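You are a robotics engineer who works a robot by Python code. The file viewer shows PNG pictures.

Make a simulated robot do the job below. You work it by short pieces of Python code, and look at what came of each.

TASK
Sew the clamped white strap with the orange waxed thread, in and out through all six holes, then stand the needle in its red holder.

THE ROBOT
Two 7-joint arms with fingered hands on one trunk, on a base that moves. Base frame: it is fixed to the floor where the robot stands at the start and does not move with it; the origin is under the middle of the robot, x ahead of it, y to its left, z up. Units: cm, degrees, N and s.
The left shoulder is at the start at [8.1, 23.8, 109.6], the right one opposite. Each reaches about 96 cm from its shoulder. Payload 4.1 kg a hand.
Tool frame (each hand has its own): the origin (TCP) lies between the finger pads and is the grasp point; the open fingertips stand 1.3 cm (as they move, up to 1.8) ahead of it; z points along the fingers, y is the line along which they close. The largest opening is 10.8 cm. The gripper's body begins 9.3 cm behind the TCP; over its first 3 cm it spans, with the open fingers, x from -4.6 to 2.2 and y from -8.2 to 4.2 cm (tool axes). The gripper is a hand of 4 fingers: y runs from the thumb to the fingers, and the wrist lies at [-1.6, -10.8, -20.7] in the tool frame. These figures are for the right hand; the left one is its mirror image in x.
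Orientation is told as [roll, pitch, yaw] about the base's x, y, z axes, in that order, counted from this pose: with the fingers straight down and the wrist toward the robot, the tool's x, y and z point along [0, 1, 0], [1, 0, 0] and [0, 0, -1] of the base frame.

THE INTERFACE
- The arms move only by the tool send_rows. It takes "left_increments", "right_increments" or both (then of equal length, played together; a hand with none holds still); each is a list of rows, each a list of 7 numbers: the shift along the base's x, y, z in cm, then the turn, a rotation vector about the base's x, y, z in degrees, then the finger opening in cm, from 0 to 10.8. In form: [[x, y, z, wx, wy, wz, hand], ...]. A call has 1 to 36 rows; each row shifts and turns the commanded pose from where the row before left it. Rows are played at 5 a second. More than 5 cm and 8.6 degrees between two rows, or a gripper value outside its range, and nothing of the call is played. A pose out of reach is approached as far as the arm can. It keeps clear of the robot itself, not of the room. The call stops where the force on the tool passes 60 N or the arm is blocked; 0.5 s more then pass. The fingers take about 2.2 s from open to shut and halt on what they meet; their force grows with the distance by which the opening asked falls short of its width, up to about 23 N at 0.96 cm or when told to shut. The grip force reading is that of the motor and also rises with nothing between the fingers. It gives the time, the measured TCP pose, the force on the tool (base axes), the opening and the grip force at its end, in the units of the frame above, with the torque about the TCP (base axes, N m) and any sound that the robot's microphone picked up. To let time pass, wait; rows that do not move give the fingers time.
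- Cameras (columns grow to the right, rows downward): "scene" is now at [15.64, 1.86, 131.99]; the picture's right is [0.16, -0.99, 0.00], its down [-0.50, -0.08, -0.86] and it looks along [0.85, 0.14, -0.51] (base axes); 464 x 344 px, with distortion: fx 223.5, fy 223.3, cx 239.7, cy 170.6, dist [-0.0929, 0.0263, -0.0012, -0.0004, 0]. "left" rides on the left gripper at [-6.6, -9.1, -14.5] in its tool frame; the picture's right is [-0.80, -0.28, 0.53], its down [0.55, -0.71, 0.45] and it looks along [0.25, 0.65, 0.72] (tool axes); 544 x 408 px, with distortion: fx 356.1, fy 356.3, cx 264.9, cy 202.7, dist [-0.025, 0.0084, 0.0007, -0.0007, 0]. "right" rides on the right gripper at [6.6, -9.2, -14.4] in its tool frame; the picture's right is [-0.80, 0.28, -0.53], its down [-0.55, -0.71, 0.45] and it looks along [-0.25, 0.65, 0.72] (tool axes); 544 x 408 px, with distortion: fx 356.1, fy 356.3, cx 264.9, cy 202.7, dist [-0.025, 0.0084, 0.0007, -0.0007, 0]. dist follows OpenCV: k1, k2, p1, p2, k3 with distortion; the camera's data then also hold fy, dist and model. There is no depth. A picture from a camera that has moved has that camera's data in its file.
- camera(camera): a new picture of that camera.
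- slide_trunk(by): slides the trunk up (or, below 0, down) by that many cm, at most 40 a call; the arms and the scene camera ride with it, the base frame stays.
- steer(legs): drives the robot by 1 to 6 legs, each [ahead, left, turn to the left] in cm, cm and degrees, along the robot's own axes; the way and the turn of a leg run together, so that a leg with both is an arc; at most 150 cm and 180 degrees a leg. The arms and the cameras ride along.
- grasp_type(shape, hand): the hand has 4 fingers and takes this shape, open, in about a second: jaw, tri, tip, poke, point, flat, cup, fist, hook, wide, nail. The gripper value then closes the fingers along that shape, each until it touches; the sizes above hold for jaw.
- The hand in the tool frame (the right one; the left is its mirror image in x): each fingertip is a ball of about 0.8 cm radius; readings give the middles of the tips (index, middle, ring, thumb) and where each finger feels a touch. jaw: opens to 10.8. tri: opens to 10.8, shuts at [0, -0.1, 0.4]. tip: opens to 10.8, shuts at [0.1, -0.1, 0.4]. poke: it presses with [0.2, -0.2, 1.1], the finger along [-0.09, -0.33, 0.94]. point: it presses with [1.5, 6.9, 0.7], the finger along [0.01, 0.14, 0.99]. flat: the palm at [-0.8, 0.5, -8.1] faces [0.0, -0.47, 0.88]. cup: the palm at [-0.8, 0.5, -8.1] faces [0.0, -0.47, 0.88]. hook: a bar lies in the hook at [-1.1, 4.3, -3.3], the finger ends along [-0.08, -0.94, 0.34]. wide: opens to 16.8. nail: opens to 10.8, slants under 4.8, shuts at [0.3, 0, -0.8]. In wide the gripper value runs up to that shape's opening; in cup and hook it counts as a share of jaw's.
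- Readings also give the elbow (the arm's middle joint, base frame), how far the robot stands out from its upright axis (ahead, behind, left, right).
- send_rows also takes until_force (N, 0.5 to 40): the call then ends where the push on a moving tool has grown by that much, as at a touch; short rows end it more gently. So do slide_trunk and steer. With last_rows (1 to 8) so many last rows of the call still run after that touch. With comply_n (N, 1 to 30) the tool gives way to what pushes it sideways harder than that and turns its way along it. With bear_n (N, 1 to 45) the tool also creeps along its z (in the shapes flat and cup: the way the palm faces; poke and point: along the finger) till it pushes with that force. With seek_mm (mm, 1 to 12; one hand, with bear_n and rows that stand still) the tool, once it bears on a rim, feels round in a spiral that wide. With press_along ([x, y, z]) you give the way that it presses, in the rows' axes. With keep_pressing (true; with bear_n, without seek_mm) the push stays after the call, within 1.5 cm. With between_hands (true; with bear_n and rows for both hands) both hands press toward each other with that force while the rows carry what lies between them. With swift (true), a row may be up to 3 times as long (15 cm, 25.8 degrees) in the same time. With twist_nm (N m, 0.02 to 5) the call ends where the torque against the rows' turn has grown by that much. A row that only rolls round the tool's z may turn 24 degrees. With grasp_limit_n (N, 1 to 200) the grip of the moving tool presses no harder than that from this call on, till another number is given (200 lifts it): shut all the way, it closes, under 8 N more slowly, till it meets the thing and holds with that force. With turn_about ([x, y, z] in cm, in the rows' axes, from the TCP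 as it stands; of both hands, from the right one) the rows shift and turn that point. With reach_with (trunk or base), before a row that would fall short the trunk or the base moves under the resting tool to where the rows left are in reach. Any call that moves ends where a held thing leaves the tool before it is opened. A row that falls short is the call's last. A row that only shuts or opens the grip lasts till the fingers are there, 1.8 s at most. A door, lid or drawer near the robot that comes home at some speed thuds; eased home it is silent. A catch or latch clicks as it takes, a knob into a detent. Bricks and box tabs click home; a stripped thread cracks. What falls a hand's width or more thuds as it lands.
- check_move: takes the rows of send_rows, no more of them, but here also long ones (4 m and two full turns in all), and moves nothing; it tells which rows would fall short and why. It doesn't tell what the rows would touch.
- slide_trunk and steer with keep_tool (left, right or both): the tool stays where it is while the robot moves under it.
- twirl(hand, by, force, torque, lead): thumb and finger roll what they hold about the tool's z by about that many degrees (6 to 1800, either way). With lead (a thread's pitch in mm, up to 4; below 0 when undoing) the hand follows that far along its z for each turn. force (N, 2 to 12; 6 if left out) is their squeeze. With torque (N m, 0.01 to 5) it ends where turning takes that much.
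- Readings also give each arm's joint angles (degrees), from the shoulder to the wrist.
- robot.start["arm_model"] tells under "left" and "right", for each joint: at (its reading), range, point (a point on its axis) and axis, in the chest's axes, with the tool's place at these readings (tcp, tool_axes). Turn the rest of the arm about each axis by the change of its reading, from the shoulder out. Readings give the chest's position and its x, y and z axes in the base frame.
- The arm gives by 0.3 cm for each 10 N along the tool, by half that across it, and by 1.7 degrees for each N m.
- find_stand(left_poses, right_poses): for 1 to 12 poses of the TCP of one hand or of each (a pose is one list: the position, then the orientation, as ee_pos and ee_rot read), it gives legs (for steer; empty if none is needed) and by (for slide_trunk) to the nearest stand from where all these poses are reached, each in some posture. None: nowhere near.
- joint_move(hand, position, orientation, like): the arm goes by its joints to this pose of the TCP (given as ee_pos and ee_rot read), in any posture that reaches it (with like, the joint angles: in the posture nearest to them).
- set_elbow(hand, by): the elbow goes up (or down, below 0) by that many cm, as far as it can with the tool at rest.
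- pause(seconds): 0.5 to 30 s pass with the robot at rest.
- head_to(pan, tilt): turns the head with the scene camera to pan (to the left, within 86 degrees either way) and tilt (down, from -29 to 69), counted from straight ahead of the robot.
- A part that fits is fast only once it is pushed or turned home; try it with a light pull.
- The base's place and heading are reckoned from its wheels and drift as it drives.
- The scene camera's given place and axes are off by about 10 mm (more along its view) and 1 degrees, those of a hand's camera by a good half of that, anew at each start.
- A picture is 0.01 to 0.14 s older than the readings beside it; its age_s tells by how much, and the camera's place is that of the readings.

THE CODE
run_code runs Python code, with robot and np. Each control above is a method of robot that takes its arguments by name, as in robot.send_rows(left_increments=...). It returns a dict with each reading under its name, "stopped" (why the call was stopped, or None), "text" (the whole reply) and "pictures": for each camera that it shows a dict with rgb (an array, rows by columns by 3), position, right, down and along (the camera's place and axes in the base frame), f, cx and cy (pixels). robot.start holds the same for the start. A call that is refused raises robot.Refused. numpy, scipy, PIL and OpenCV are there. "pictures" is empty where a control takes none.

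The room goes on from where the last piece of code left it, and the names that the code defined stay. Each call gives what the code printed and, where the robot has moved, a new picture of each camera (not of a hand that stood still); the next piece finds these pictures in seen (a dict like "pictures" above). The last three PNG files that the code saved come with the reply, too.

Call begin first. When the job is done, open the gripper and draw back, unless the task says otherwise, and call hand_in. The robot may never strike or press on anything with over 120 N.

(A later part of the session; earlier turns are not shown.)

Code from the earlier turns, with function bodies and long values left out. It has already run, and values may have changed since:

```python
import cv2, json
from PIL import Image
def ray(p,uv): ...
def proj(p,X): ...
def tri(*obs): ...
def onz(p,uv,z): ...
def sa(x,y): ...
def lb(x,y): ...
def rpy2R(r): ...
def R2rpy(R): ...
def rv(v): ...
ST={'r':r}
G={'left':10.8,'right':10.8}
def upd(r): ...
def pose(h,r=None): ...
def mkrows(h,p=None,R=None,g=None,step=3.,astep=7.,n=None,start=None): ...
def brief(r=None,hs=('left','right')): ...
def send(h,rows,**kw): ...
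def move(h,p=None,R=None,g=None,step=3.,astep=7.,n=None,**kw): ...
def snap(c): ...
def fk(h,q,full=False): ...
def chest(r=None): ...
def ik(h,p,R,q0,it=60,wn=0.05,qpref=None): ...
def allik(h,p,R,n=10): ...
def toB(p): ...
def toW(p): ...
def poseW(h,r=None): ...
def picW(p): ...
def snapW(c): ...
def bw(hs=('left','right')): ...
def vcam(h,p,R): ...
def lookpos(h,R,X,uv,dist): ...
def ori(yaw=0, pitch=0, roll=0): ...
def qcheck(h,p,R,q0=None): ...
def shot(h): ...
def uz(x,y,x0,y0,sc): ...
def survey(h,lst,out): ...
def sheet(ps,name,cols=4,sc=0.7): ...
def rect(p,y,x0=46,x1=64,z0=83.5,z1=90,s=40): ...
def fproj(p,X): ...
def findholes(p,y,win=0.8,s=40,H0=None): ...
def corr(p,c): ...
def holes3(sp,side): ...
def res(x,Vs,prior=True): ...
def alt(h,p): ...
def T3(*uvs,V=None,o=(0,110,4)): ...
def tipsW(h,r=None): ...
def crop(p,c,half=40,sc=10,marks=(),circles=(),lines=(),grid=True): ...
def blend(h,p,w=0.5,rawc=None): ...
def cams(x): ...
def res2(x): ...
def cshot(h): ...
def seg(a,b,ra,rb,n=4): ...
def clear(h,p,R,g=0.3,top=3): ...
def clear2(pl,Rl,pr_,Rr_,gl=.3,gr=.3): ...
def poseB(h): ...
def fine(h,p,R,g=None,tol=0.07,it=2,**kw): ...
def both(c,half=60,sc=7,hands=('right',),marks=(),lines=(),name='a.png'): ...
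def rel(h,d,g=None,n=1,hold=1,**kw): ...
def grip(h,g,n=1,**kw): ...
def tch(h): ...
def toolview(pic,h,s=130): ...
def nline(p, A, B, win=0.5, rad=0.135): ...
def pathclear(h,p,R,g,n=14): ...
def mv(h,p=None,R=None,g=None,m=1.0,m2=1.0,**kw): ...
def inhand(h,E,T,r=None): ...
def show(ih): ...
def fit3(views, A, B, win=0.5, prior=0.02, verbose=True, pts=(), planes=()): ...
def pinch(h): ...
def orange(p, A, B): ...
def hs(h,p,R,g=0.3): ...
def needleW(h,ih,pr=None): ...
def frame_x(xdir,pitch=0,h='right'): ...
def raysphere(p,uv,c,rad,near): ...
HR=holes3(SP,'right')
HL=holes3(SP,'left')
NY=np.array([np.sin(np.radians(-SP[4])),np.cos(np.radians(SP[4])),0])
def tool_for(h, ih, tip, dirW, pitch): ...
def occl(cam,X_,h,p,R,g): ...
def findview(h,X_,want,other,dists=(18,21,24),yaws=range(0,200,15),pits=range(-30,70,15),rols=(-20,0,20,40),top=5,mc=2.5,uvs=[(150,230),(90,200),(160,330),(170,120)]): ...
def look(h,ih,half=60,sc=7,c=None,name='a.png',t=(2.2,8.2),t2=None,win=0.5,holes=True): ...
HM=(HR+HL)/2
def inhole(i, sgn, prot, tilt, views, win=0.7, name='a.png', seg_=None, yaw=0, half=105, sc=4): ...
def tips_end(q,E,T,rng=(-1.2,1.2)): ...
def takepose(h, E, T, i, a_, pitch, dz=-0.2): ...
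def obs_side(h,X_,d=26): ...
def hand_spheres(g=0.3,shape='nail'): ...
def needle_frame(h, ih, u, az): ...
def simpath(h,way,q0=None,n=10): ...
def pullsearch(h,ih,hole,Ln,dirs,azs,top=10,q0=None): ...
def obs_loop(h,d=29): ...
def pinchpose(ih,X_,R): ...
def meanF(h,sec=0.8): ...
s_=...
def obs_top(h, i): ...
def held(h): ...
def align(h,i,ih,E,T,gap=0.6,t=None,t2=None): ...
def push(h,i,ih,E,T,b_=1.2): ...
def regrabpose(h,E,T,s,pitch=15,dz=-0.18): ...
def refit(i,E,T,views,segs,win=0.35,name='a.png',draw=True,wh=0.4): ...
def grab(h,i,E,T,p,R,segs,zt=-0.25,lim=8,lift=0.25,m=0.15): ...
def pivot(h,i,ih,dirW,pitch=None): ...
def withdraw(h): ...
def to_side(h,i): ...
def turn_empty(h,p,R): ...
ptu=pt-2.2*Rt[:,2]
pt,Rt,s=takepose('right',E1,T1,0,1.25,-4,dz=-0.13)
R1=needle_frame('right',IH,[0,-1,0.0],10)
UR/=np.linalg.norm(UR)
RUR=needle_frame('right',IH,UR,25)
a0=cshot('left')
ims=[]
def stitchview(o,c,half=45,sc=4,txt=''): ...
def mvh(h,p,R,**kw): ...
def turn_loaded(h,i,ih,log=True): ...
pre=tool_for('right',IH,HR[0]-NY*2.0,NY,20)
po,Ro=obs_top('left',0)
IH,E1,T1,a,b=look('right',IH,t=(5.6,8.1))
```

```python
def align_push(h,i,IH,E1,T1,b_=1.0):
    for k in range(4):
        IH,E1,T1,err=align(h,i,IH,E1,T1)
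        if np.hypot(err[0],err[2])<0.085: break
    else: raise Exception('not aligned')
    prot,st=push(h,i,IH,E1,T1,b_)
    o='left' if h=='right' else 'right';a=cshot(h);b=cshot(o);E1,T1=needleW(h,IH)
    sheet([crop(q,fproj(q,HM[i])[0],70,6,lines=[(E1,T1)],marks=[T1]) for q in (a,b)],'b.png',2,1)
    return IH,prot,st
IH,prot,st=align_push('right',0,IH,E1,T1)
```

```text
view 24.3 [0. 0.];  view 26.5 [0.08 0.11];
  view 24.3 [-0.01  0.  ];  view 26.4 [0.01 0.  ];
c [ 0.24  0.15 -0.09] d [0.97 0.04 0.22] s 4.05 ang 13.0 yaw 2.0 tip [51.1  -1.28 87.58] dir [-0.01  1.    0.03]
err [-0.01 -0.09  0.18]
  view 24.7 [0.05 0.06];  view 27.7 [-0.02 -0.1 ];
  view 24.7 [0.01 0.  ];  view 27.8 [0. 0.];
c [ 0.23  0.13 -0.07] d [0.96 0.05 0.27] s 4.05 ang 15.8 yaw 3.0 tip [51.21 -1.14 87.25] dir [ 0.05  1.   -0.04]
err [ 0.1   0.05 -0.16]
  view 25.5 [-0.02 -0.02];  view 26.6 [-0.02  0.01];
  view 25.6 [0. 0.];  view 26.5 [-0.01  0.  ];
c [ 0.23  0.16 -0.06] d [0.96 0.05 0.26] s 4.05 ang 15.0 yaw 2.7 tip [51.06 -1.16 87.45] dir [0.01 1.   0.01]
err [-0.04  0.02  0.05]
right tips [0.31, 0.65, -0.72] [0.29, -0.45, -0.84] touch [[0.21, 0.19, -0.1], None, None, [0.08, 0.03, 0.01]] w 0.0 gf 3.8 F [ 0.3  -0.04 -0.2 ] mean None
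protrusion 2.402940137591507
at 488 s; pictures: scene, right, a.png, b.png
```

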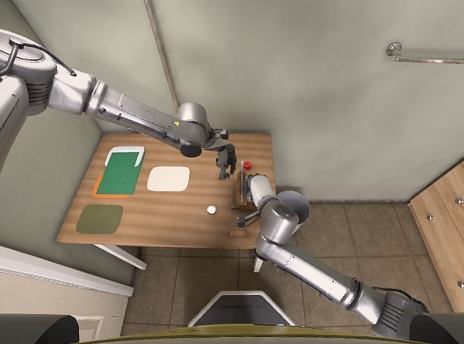

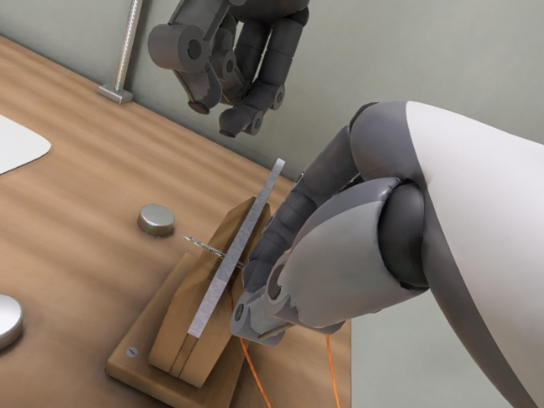

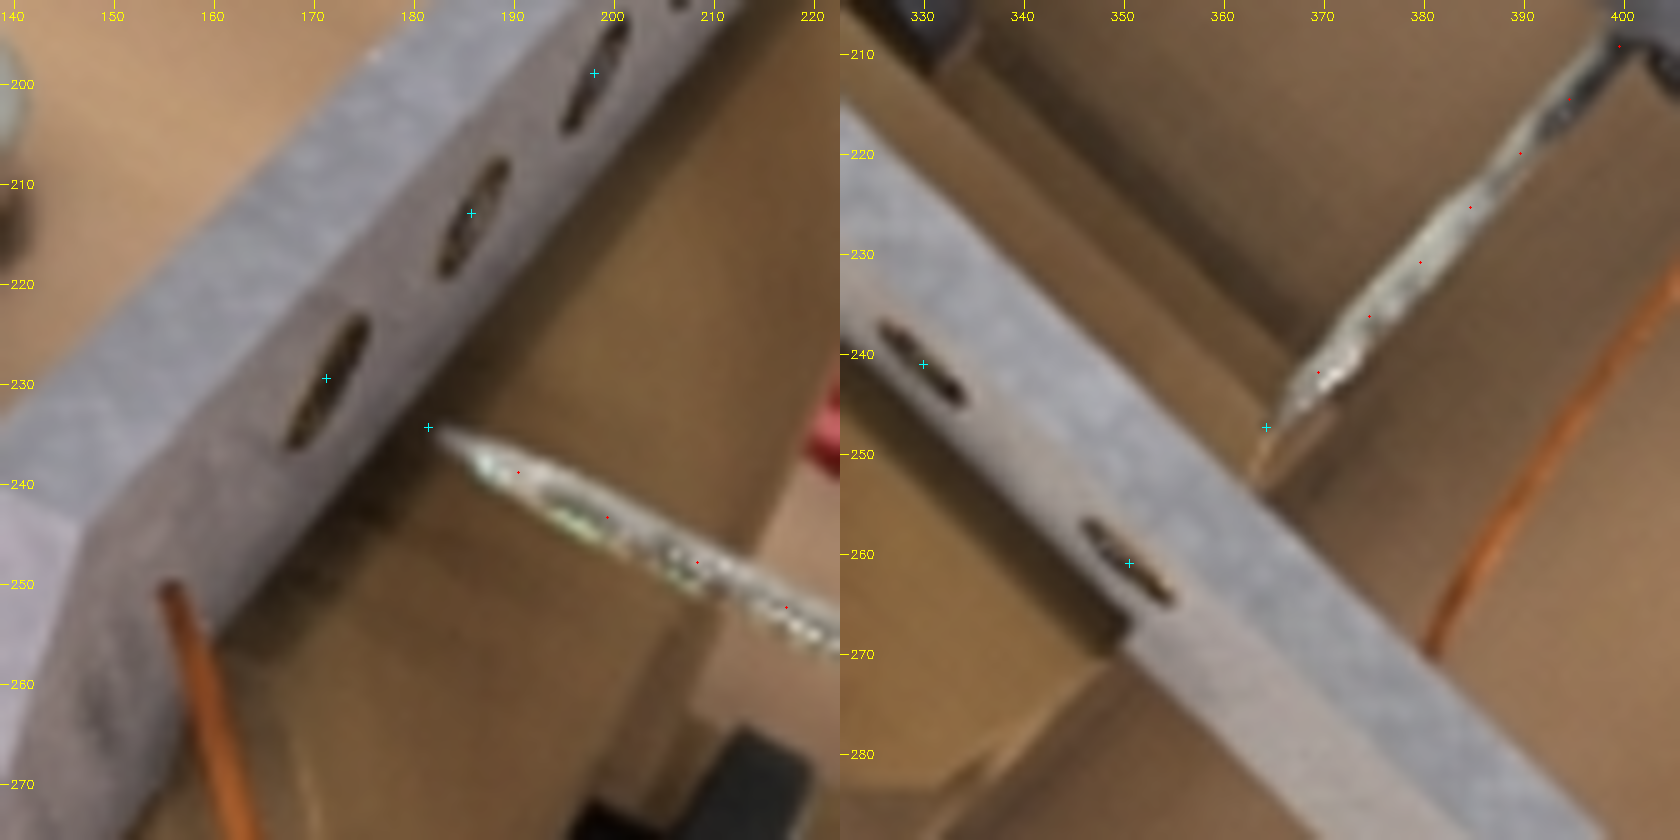

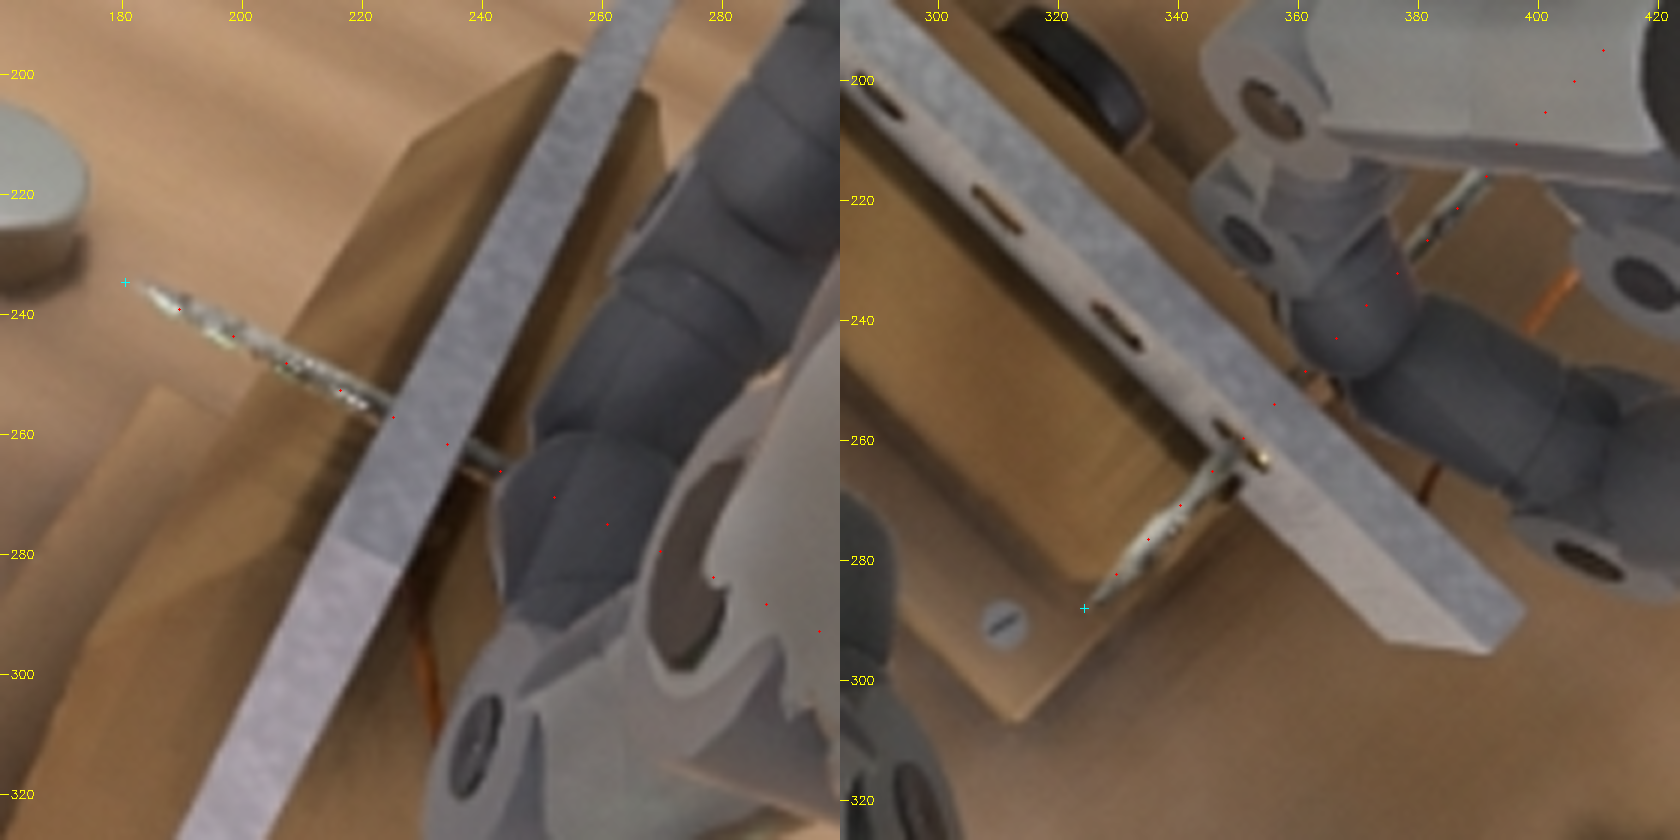

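```python
def rest_and_look(h,i,prot):
    o='left' if h=='right' else 'right';sgn=1 if h=='right' else -1
    grip(h,1.25,1);upd(robot.pause(seconds=0.8));tch(h);a=cshot(h);b=cshot(o)
    t0=8.5-prot+0.35
    E,T=inhole(i,sgn,prot-0.15,23,[a,b],seg_=[(t0,8.2),(t0,8.2)],half=70,sc=6,win=0.7,name='a.png')
    p2,R2=regrabpose(h,E,T,7.45);print(clear(h,p2,R2,1.3))
    rel(h,[0,-sgn*0.3,1.0],hold=0,g=1.3);mv(h,p2-1.6*R2[:,2],R2,step=1,astep=5,m=0.2);fine(h,p2-1.6*R2[:,2],R2,it=1)
    a=cshot(h);b=cshot(o);t1=8.5-prot-1.0
    E,T=refit(i,E,T,[a,b],[(2.6,t1),(0.6,t1-0.4)],win=0.6,name='b.png');print(show(inhand(h,E,T)))
    return E,T
E1,T1=rest_and_look('right',0,prot)
```

```text
right tips [0.3, 1.5, -0.7] [0.16, -1.48, -0.89] touch None w 1.3 gf 0.2 F [-0.08  0.11 -0.1 ] mean [ 0.19 -0.13  0.06]
  view 25.9 [0.02 0.17];  view 24.6 [0.12 0.26];
  view 26.2 [0. 0.];  view 24.1 [0.01 0.  ];
tilt 21.9 yaw 6.0 off hole [-0.05  0.    0.04]
[(1.83, 'clamp'), (2.73, 'knob'), (3.04, 'clampT')]
  view 29.1 [0.11 0.06];  view 19.2 [-0.    0.01];
  view 29.2 [0. 0.];  view 19.3 [0. 0.];
tilt 23.6 yaw 5.6 off hole [-0.05  0.   -0.01] prot 2.22
c [-0.01  0.    1.47] d [ 0.99 -0.01  0.16] s 7.75 ang 9.3 yaw -0.3
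at 493 s; pictures: scene, right, a.png, b.png
```

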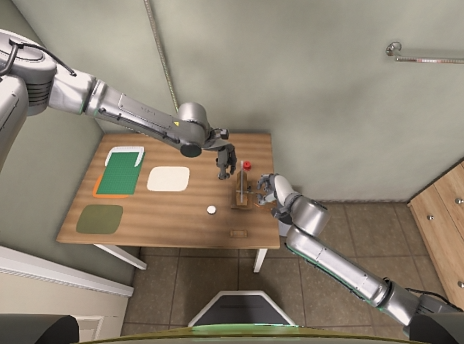

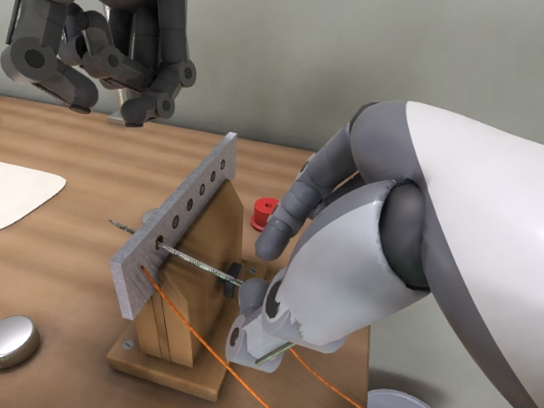

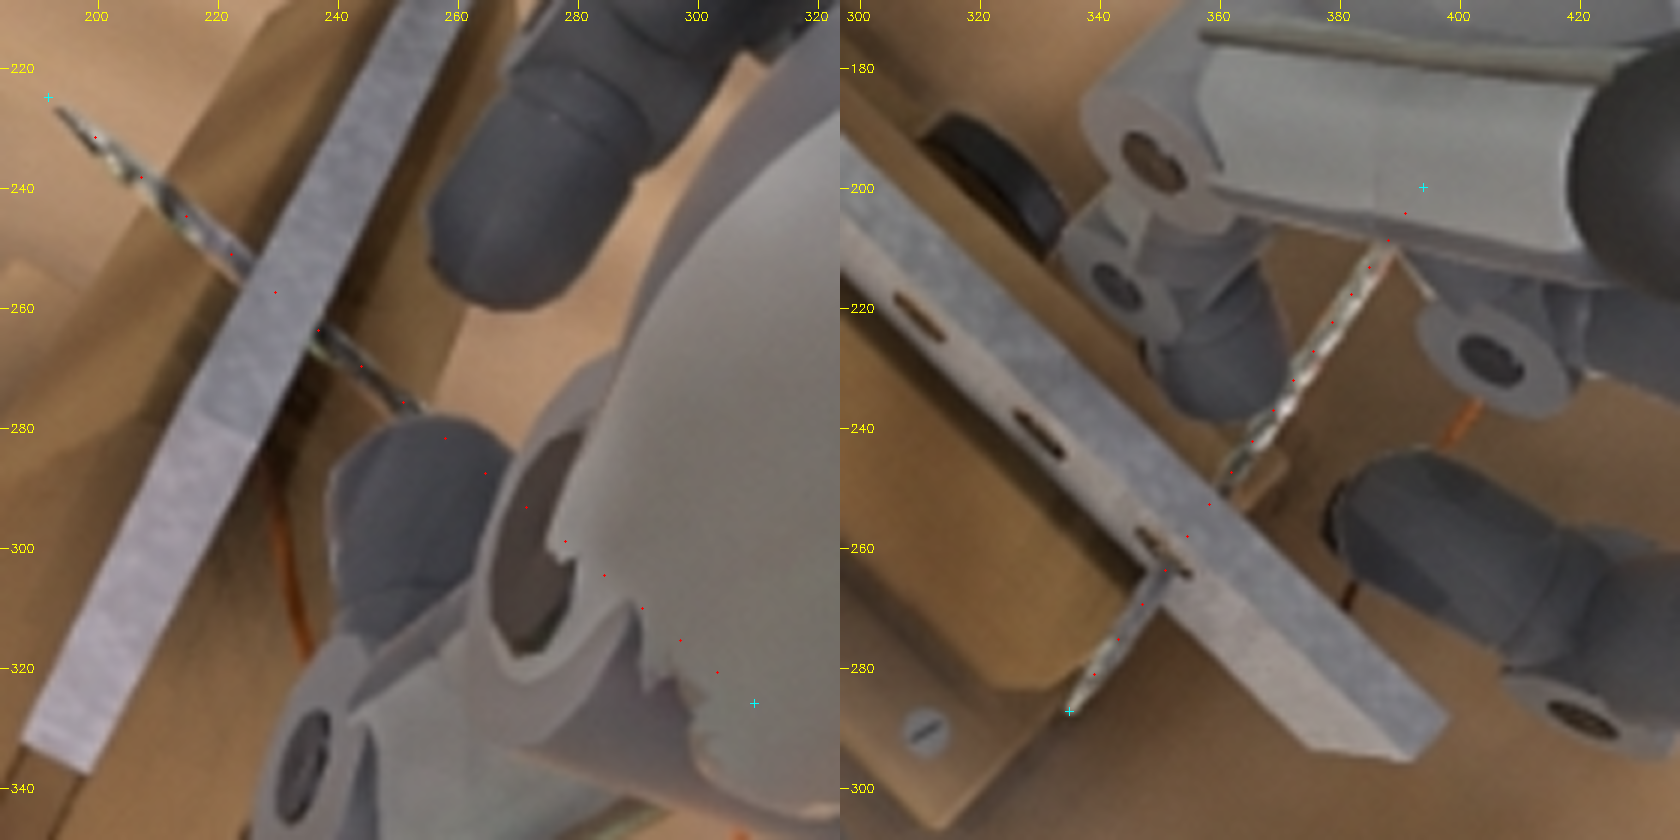

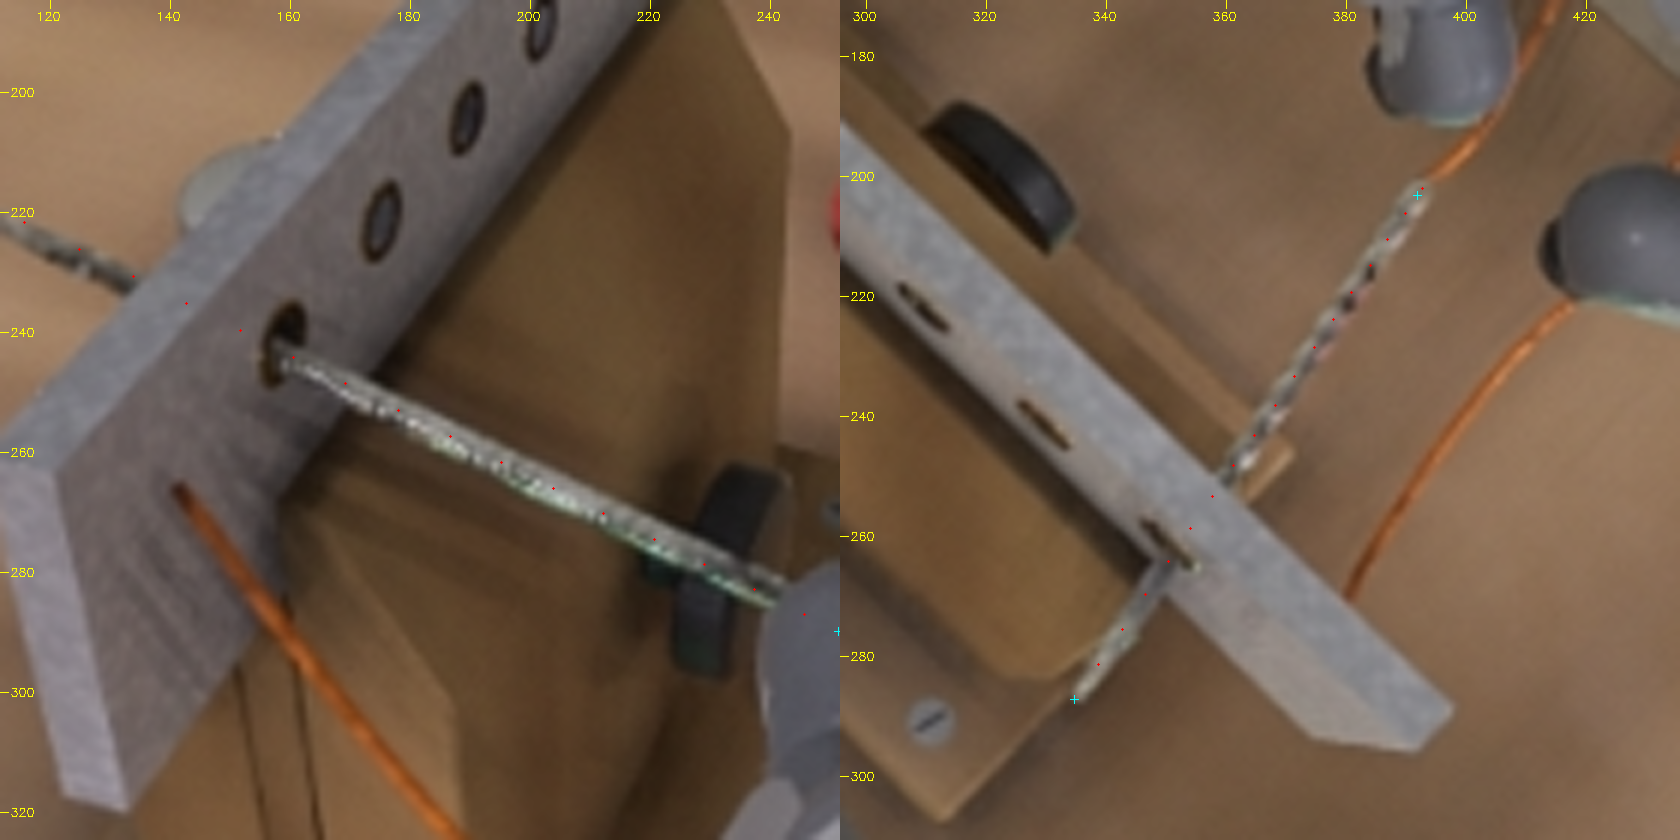

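```python
print(E1,T1)
print(poseW('right'),poseW('left'))
```

```text
zoom (pic, x0, y0, x1, y1, sc=4, name='z.png')
K_of (p)
Rc_of (p)
ray (p, uv)
proj (p, X)
tri (*obs)
onz (p, uv, z)
sa (x, y)
lb (x, y)
rpy2R (r)
R2rpy (R)
rv (v)
upd (r)
pose (h, r=None)
mkrows (h, p=None, R=None, g=None, step=3.0, astep=7.0, n=None, start=None)
brief (r=None, hs=('left', 'right'))
send (h, rows, **kw)
move (h, p=None, R=None, g=None, step=3.0, astep=7.0, n=None, **kw)
snap (c)
fk (h, q, full=False)
chest (r=None)
ik (h, p, R, q0, it=60, wn=0.05, qpref=None)
allik (h, p, R, n=10)
toB (p)
toW (p)
poseW (h, r=None)
picW (p)
snapW (c)
mv (h, p=None, R=None, g=None, m=1.0, m2=1.0, **kw)
bw (hs=('left', 'right'))
vcam (h, p, R)
lookpos (h, R, X, uv, dist)
ori (yaw=0, pitch=0, roll=0)
qcheck (h, p, R, q0=None)
shot (h)
uz (x, y, x0, y0, sc)
survey (h, lst, out)
sheet (ps, name, cols=4, sc=0.7)
rect (p, y, x0=46, x1=64, z0=83.5, z1=90, s=40)
fproj (p, X)
findholes (p, y, win=0.8, s=40, H0=None)
corr (p, c)
holes3 (sp, side)
res (x, Vs, prior=True)
alt (h, p)
cshot (h)
T3 (*uvs, V=None, o=(0, 110, 4))
tipsW (h, r=None)
crop (p, c, half=40, sc=10, marks=(), circles=(), lines=(), grid=True)
blend (h, p, w=0.5, rawc=None)
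un (u)
cams (x)
res2 (x)
seg (a, b, ra, rb, n=4)
hand_spheres (g=0.3, shape='nail')
hs (h, p, R, g=0.3)
clear (h, p, R, g=0.3, top=3)
clear2 (pl, Rl, pr_, Rr_, gl=0.3, gr=0.3)
poseB (h)
fine (h, p, R, g=None, tol=0.07, it=2, **kw)
both (c, half=60, sc=7, hands=('right',), marks=(), lines=(), name='a.png')
rel (h, d, g=None, n=1, hold=1, **kw)
grip (h, g, n=1, **kw)
tch (h)
toolview (pic, h, s=130)
nline (p, A, B, win=0.5, rad=0.135)
fit3 (views, A, B, win=0.5, prior=0.02, verbose=True, pts=(), planes=())
pathclear (h, p, R, g, n=14)
inhand (h, E, T, r=None)
show (ih)
pinch (h)
orange (p, A, B)
needleW (h, ih, pr=None)
frame_x (xdir, pitch=0, h='right')
raysphere (p, uv, c, rad, near)
tool_for (h, ih, tip, dirW, pitch)
occl (cam, X_, h, p, R, g)
findview (h, X_, want, other, dists=(18, 21, 24), yaws=range(0, 200, 15), pits=range(-30, 70, 15), rols=(-20, 0, 20, 40), top=5, mc=2.5, uvs=[(150, 230), (90, 200), (160, 330), (170, 120)])
look (h, ih, half=60, sc=7, c=None, name='a.png', t=(2.2, 8.2), t2=None, win=0.5, holes=True)
inhole (i, sgn, prot, tilt, views, win=0.7, name='a.png', seg_=None, yaw=0, half=105, sc=4)
tips_end (q, E, T, rng=(-1.2, 1.2))
takepose (h, E, T, i, a_, pitch, dz=-0.2)
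obs_side (h, X_, d=26)
_old (g=0.3, shape='tip')
needle_frame (h, ih, u, az)
simpath (h, way, q0=None, n=10)
pullsearch (h, ih, hole, Ln, dirs, azs, top=10, q0=None)
obs_loop (h, d=29)
pinchpose (ih, X_, R)
meanF (h, sec=0.8)
stitchview (o, c, half=45, sc=4, txt='')
obs_top (h, i)
held (h)
align (h, i, ih, E, T, gap=0.6, t=None, t2=None)
push (h, i, ih, E, T, b_=1.2)
regrabpose (h, E, T, s, pitch=15, dz=-0.18)
refit (i, E, T, views, segs, win=0.35, name='a.png', draw=True, wh=0.4)
pivot (h, i, ih, dirW, pitch=None)
withdraw (h)
to_side (h, i)
turn_empty (h, p, R)
mvh (h, p, R, **kw)
turn_loaded (h, i, ih, log=True)
align_push (h, i, IH, E1, T1, b_=1.0)
rest_and_look (h, i, prot)
[51.51 -5.67 85.01] [50.88  2.09 88.42]
(array([51.14, -5.78, 86.51]), array([[-0.1 ,  0.97,  0.21],
       [ 0.84, -0.03,  0.55],
       [ 0.54,  0.23, -0.81]])) (array([54.24,  3.78, 92.16]), array([[ 0.24,  0.8 , -0.56],
       [ 0.91, -0.39, -0.16],
       [-0.34, -0.47, -0.82]]))
at 493 s; pictures: none, as the robot has not moved
```

```python
p2,R2=regrabpose('right',E1,T1,7.45)
E1,T1,ih=grab('right',0,E1,T1,p2,R2,[(2.6,5.2),(2.4,4.8)])
a=cshot('right');b=cshot('left');E1,T1=refit(0,E1,T1,[a,b],[(2.6,5.2),(2.4,4.8)]);IH=inhand('right',E1,T1);print(show(IH))
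```

```text
  view 28.8 [-0.02  0.03];  view 19.3 [0.03 0.03];
  view 28.8 [0.   0.01];  view 19.3 [-0.01  0.01];
tilt 22.6 yaw 5.8 off hole [-0.08  0.   -0.03] prot 2.23
c [ 0.32  0.06 -0.42] d [ 0.98 -0.03  0.21] s 7.40 ang 12.3 yaw -1.9
  view 29.3 [-0.05 -0.07];  view 20.1 [-0.01  0.  ];
  view 29.3 [0. 0.];  view 19.9 [-0.01  0.03];
tilt 22.8 yaw 5.8 off hole [-0.05  0.    0.04] prot 2.20
c [ 0.26  0.   -0.16] d [ 0.98 -0.04  0.21] s 7.41 ang 12.1 yaw -2.0
  view 28.9 [0.05 0.03];  view 20.7 [0.01 0.01];
  view 28.9 [0. 0.];  view 20.9 [-0.01  0.01];
tilt 23.3 yaw 5.5 off hole [-0.05  0.    0.01] prot 2.21
c [ 0.28 -0.06 -0.26] d [ 0.98 -0.03  0.2 ] s 7.45 ang 11.7 yaw -1.5
right tips [0.46, 0.49, -0.81] [0.3, -0.68, -0.86] touch [[0.21, 0.08, -0.17], None, None, [-0.01, -0.13, -0.21]] w 0.0 gf 7.6 F [-0.02 -0.81  1.4 ] mean [-0.03  0.16  0.12]
right tips [0.38, 0.33, -0.75] [0.3, -0.68, -0.86] touch [[0.21, -0.02, -0.19], None, None, [0.11, -0.15, -0.09]] w 0.0 gf 3.9 F [-0.34  0.45 -0.2 ] mean None
  view 27.6 [0.   0.06];  view 23.0 [-0.02  0.  ];
  view 27.6 [0.   0.03];  view 23.1 [0. 0.];
tilt 22.5 yaw 6.1 off hole [-0.07  0.   -0.07] prot 2.24
c [ 0.26 -0.01 -0.15] d [ 0.98 -0.04  0.21] s 7.49 ang 12.3 yaw -2.4
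at 498 s; pictures: scene, right, a.png
```

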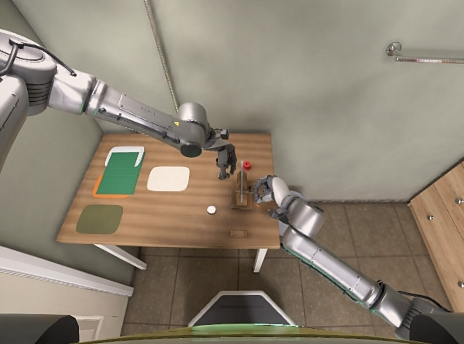

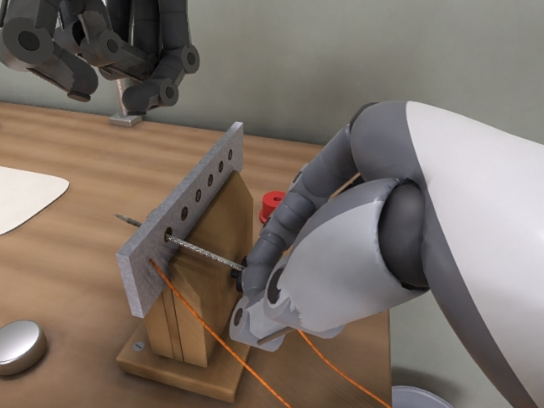

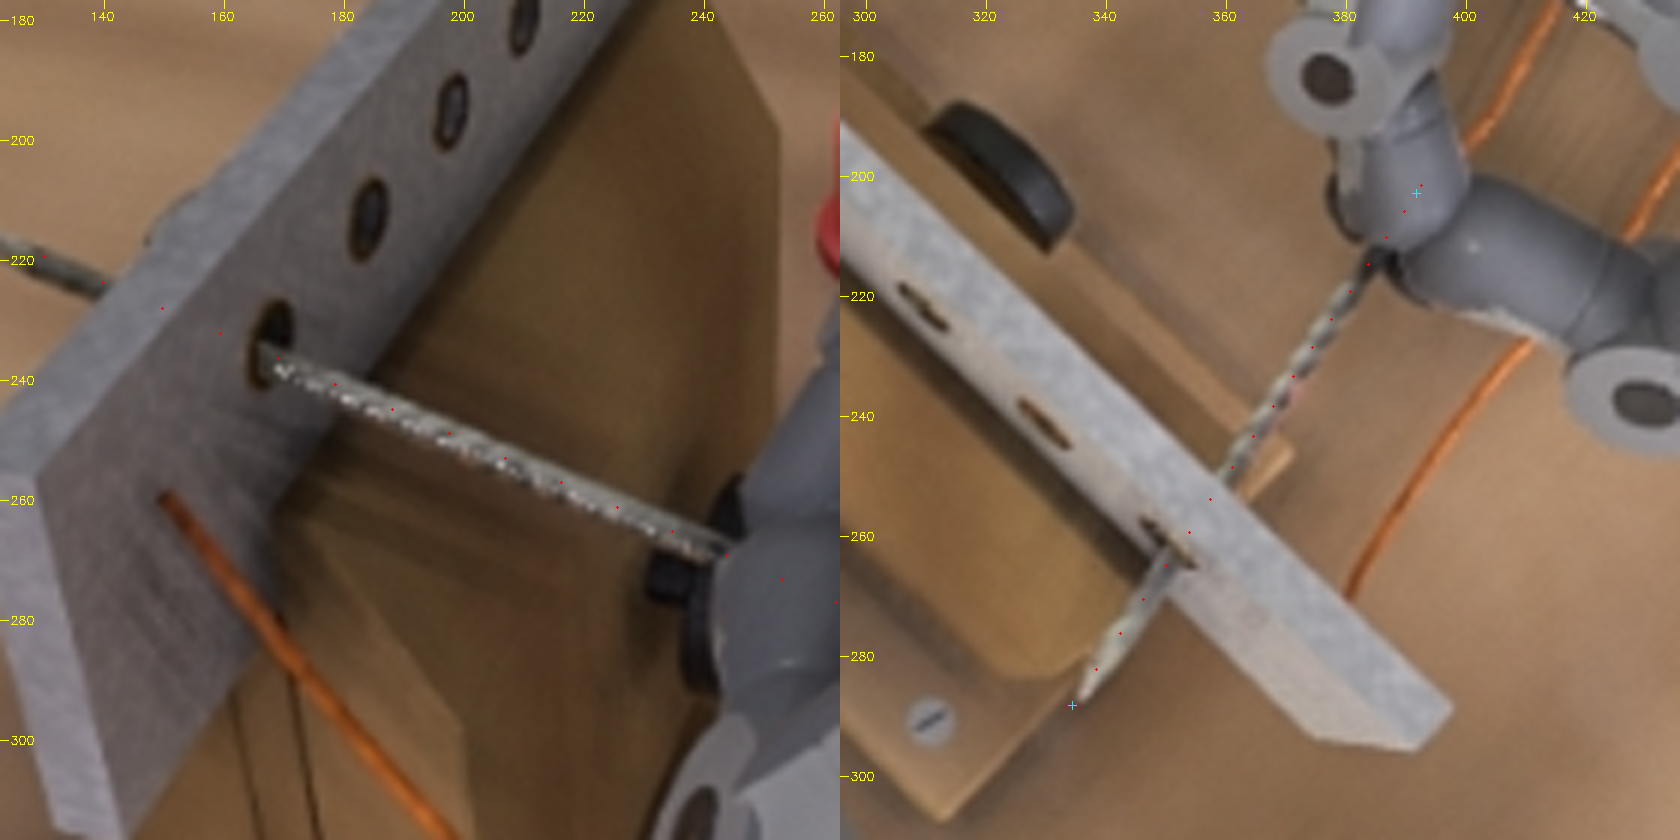

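```python
r=pivot('right',0,IH,NY)
E1,T1=needleW('right',IH)
a=cshot('right');b=cshot('left');E1,T1=refit(0,E1,T1,[a,b],[(2.6,5.2),(2.4,4.8)]);IH=inhand('right',E1,T1);print(show(IH))
prot,st=push('right',0,IH,E1,T1,1.0);print(prot,st)
grip('right',1.4,1);upd(robot.pause(seconds=0.8));tch('right')
a=cshot('right');b=cshot('left')
E1,T1=inhole(0,1,prot-0.15,-23,[a,b])
```

```text
view 27.0 [0.08 0.09];  view 28.6 [0.09 0.06];
  view 27.0 [ 0.01 -0.01];  view 28.5 [0.   0.01];
tilt -0.6 yaw -0.4 off hole [ 0.01 -0.    0.04] prot 2.18
c [ 0.26 -0.11 -0.17] d [ 0.97 -0.04  0.23] s 7.49 ang 13.2 yaw -2.0
right tips [0.21, 0.5, -0.87] [0.31, -0.62, -0.88] touch [[0.14, 0.03, -0.2], None, None, [0.1, -0.14, -0.06]] w 0.0 gf 3.5 F [-0.03  0.51 -0.3 ] mean None
protrusion 5.913885926557532
5.913885926557532 None
right tips [0.33, 1.48, -0.78] [0.13, -1.44, -0.85] touch None w 1.42 gf 0.1 F [-0.58  0.89 -0.7 ] mean [-0.15  0.41 -0.01]
  view 26.8 [-0.01 -0.03];  view 25.5 [ 0.02 -0.09];
  view 26.8 [0. 0.];  view 25.6 [0.01 0.  ];
tilt -23.7 yaw -1.3 off hole [-0.03  0.    0.03]
at 505 s; pictures: scene, right, a.png
```

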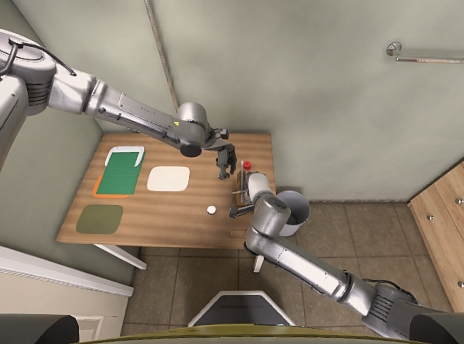

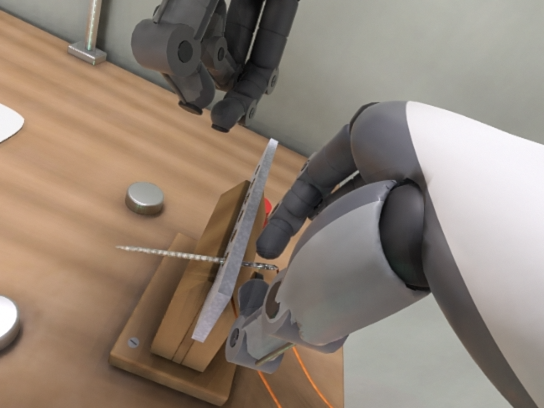

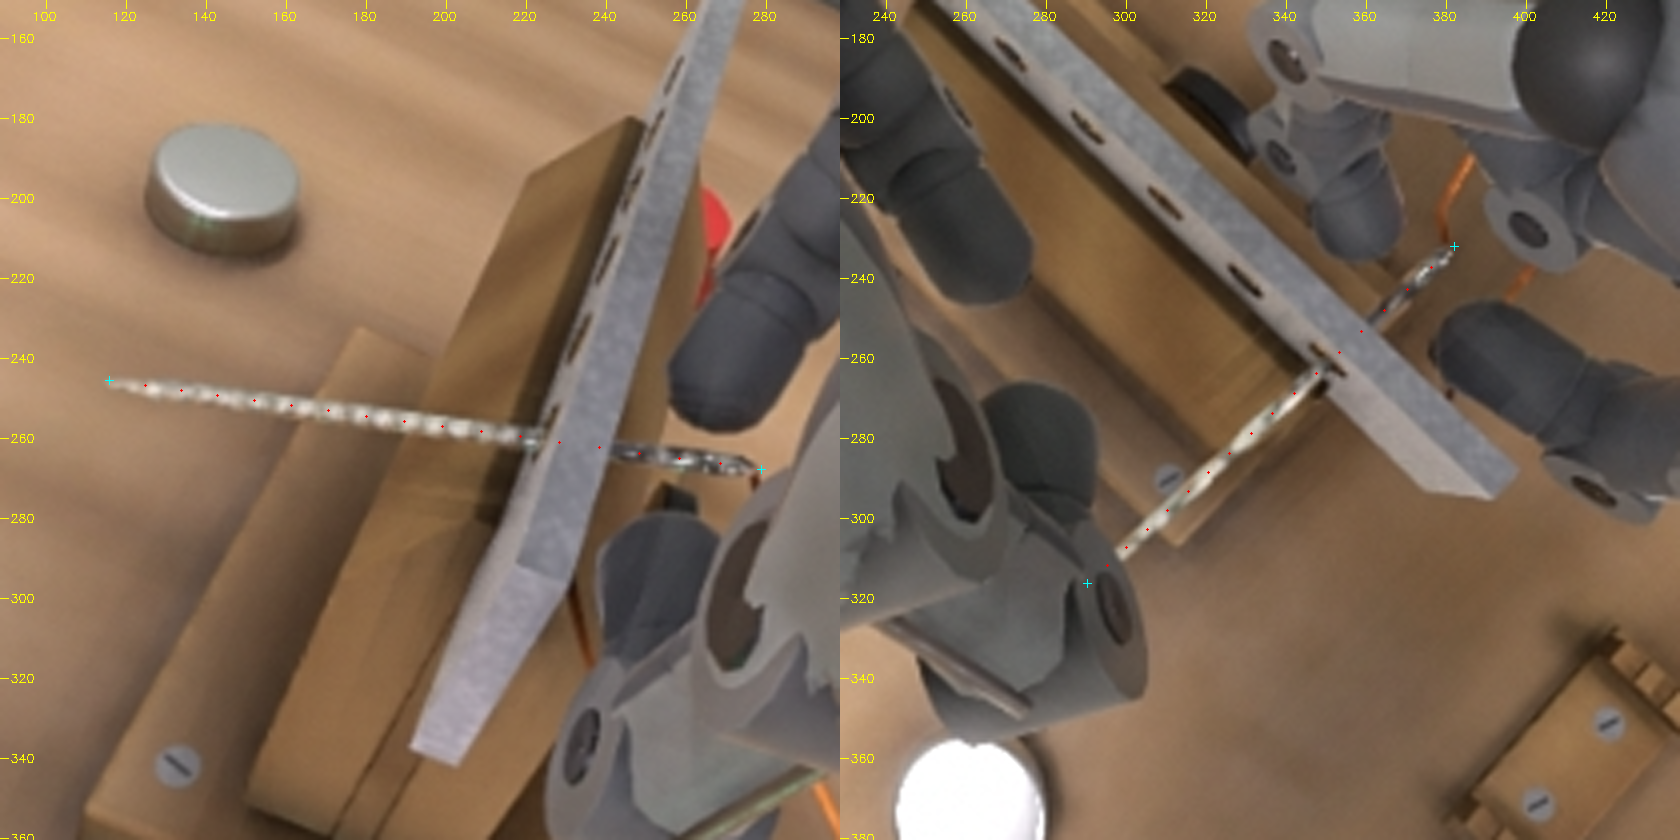

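```python
withdraw('right')
pt,Rt,s_=takepose('left',E1,T1,0,1.25,-4,dz=-0.13);print(pt,s_,clear('left',pt,Rt,1.3))
ptu=pt-2.2*Rt[:,2]
turn_empty('left',ptu,Rt);to_side('right',0)
mv('left',ptu,Rt,step=1.5,m=0.3);fine('left',ptu,Rt,it=1)
a=cshot('left');b=cshot('right');E1,T1=refit(0,E1,T1,[a,b],[(5.6,8.1),(4.2,8.1)]);print(show(inhand('left',E1,T1)));bw()
```

```text
Traceback (most recent call last):
  File "code100", line 1, in <module>
    withdraw('right')
    ~~~~~~~~^^^^^^^^^
  File "code88", line 5, in withdraw
    grip(h,2.0,1);p,R=poseW(h);mv(h,p+[0,sg*0.6,3.5],R,step=1,m=0.0);mv(h,p+[-1,sg*7,5],R,g=1.4,step=2)
                               ~~^^^^^^^^^^^^^^^^^^^^^^^^^^^^^^^^^^^
  File "code34", line 15, in mv
    e,c=pathclear(h,p,R,max(G[h],g or 0));assert e[0]>=m and c>=m2,('clearance',e,c)
                                                 ^^^^^^^^^^^^^^^^^
AssertionError: ('clearance', (-0.02, 'strap'), 3.35)
at 506 s; pictures: scene, right
```

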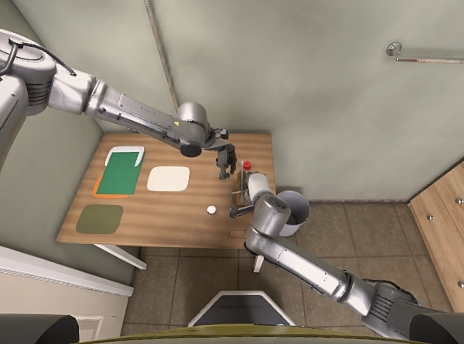

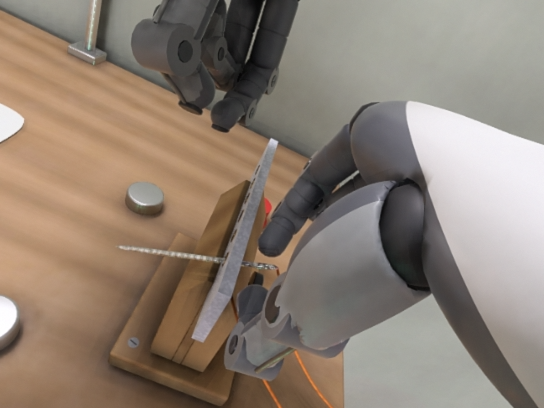

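```python
def withdraw(h):
    sg=1 if h=='left' else -1
    if G[h]<1.9: grip(h,2.0,1)
    rel(h,[0,sg*0.4,0.15],hold=0);p,R=poseW(h);mv(h,p+[0,sg*0.6,3.5],R,step=1,m=-0.1);mv(h,p+[-1,sg*7,5],R,g=1.4,step=2)
withdraw('right')
pt,Rt,s_=takepose('left',E1,T1,0,1.25,-4,dz=-0.13);print(pt,s_,clear('left',pt,Rt,1.3))
ptu=pt-2.2*Rt[:,2]
turn_empty('left',ptu,Rt);to_side('right',0)
mv('left',ptu,Rt,step=1.5,m=0.3);fine('left',ptu,Rt,it=1)
a=cshot('left');b=cshot('right');E1,T1=refit(0,E1,T1,[a,b],[(5.6,8.1),(4.2,8.1)]);print(show(inhand('left',E1,T1)));bw()
```

```text
[51.16  1.01 86.57] 4.381627201228974 [(0.27, 'strap'), (0.69, 'clampT'), (1.96, 'clamp')]
  view 28.8 [0.15 0.15];  view 23.7 [ 0.03 -0.01];
  view 28.7 [ 0.03 -0.01];  view 23.6 [0.01 0.  ];
tilt -22.9 yaw 0.1 off hole [-0.08  0.    0.  ] prot 5.76
c [0.11 0.1  1.98] d [-0.98 -0.    0.18] s 4.71 ang -10.4 yaw -0.1
t 519.7 stopped: None
  left [51.05  1.57 88.77] [  12.5    3.2 -179.4] F [-0.54 -0.22  0.4 ] w 1.46 gf 0.0 q [70.0, 27.1, -89.0, 85.1, 112.8, -71.7, -122.2] el [ 44.99  30.59 126.03]
  right [40.92 -5.48 86.62] [ 25.7 -37.  -31. ] F [ 0.22 -0.54  0.9 ] w 1.44 gf 0.1 q [-15.7, 13.1, -53.9, 95.5, -88.6, -59.8, 120.3] el [ -2.57 -29.85  99.47]
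  >> ["left joints allow a turn about the tool's z of: [160.0, -80.0]"]
at 520 s; pictures: scene, right, left, a.png
```

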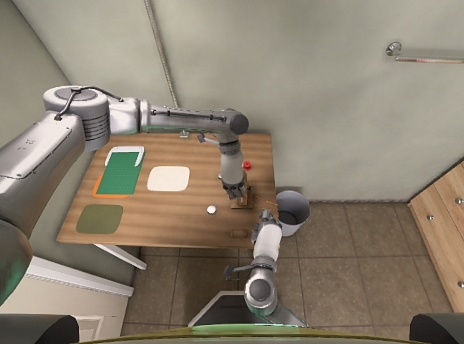

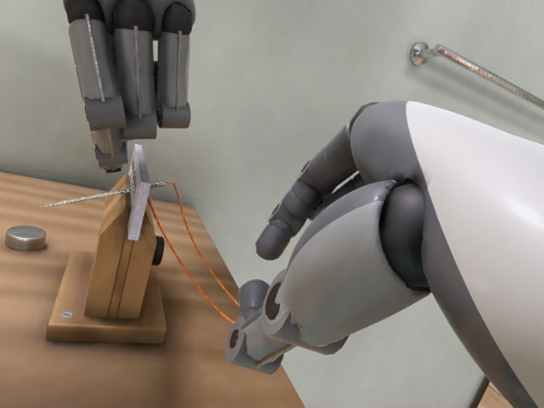

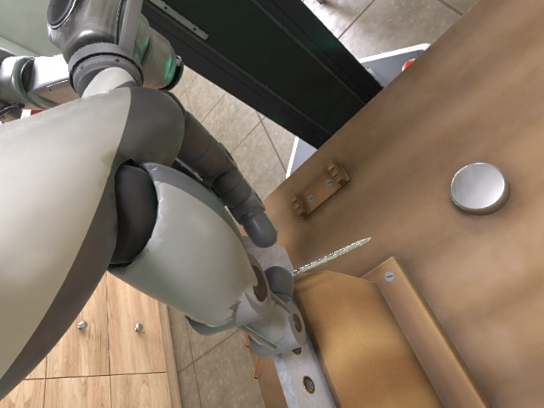

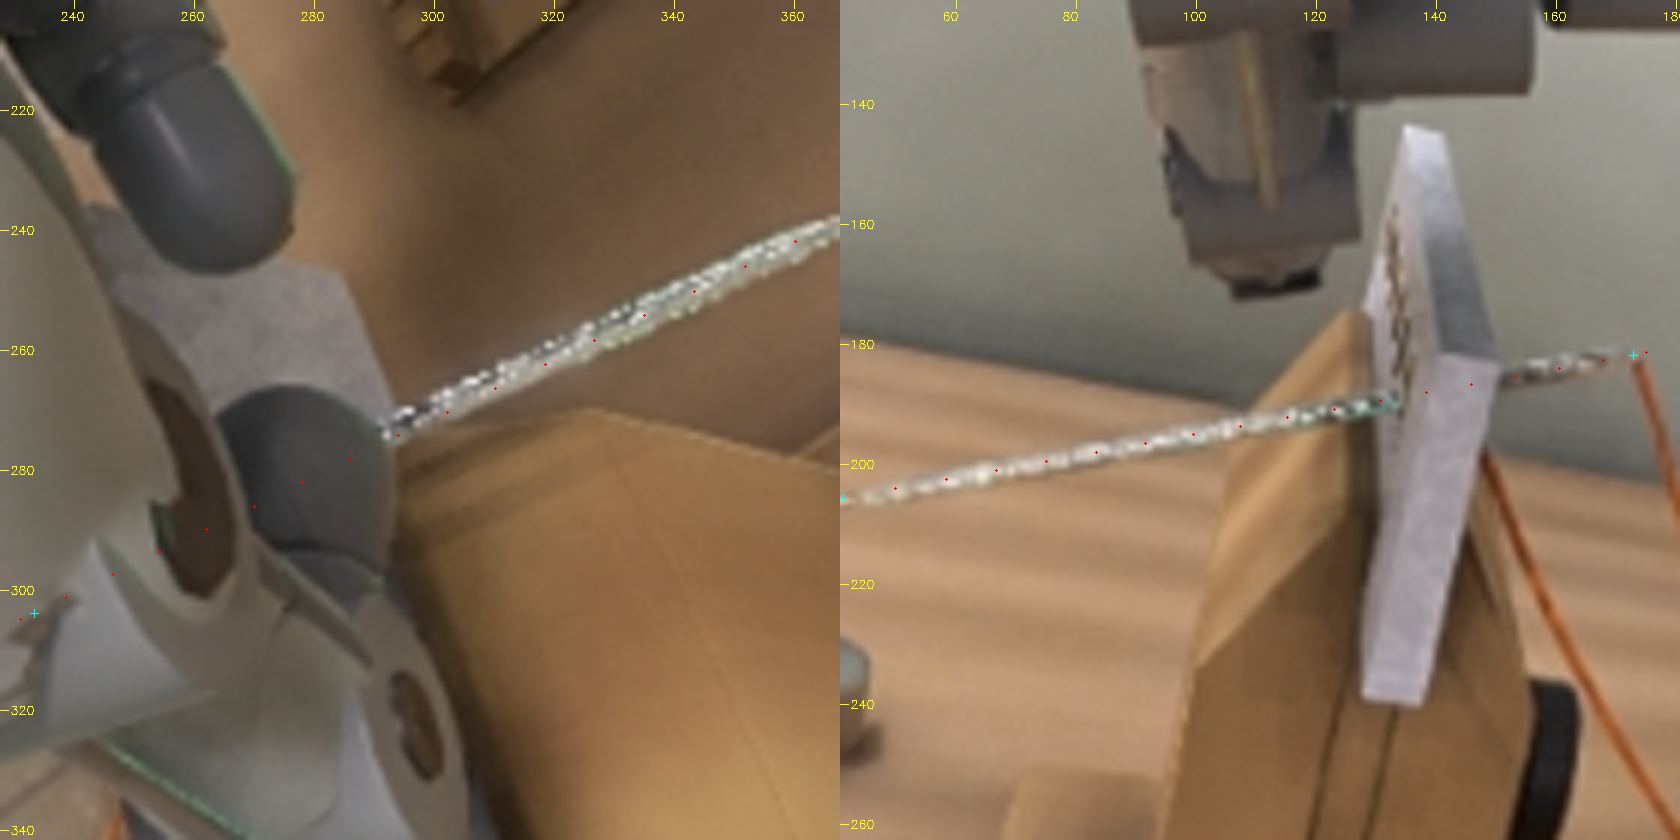

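```python
pt,Rt,s_=takepose('left',E1,T1,0,1.25,-4,dz=-0.13)
E1,T1,ih=grab('left',0,E1,T1,pt,Rt,[(5.7,8.1),(5.7,8.1)],zt=-0.23)
a=cshot('left');b=cshot('right');E1,T1=refit(0,E1,T1,[a,b],[(5.7,8.1),(5.7,8.1)]);IH=inhand('left',E1,T1);print(show(IH))
d=(T1-E1)/8.5
r=rel('left',d*4.2,n=10,until_force=2.5);held('left');tch('left')
IH,E1,T1,a,b=look('left',IH,half=80,sc=5,c=pinch('left'),t=(5.7,8.1))
```

```text
view 29.5 [0.14 0.08];  view 21.6 [-0.01  0.  ];
  view 29.5 [ 0.05 -0.04];  view 21.5 [0. 0.];
tilt -23.2 yaw 0.7 off hole [-0.12  0.    0.06] prot 5.79
c [-0.33 -0.12 -0.35] d [-0.98 -0.01  0.2 ] s 4.39 ang -11.7 yaw -0.6
  view 29.4 [-0.16 -0.24];  view 21.9 [ 0.01 -0.01];
  view 29.4 [0.01 0.  ];  view 22.0 [0. 0.];
tilt -23.2 yaw -0.7 off hole [-0.03  0.    0.01] prot 5.77
c [-0.3   0.15 -0.19] d [-0.98 -0.03  0.2 ] s 4.40 ang -11.7 yaw -1.9
left tips [-0.36, 0.41, -0.78] [-0.21, -0.73, -0.85] touch [[-0.21, 0.05, -0.22], None, None, [-0.31, -0.17, -0.1]] w 0.02 gf 3.6 F [-0.17  0.93  0.2 ] mean [0.01 0.17 0.43]
left tips [-0.36, 0.41, -0.78] [-0.21, -0.73, -0.85] touch [[-0.16, -0.04, -0.22], None, None, [0.01, -0.08, -0.16]] w 0.02 gf 3.5 F [-0.03 -0.9  -0.3 ] mean None
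  view 28.9 [-0.05  0.  ];  view 11.0 [-0.35 -0.35];
  view 29.1 [-0.02  0.01];  view 22.3 [-0.1 -0.2];
tilt -18.0 yaw -2.8 off hole [ 0.06 -0.    0.03] prot 5.77
c [-0.28 -0.11 -0.23] d [-0.99 -0.07  0.12] s 4.49 ang -6.8 yaw -4.3
left tips [-0.28, 0.4, -0.75] [-0.24, -0.61, -0.88] touch [[-0.01, 0.1, -0.21], None, None, [-0.33, -0.15, -0.13]] w 0.02 gf 3.7 F [-0.36 -0.35 -0.8 ] mean None
  view 28.8 [0.06 0.  ];  view 5.8 [0.1  0.16];
  view 28.8 [ 0.03 -0.01];  view 5.3 [ 0.01 -0.01];
c [-0.29 -0.05 -0.23] d [-0.99 -0.07  0.15] s 4.48 ang -8.7 yaw -3.9 tip [51.98  9.61 84.1 ] dir [ 0.06  0.94 -0.34]
at 527 s; pictures: scene, left, a.png
```

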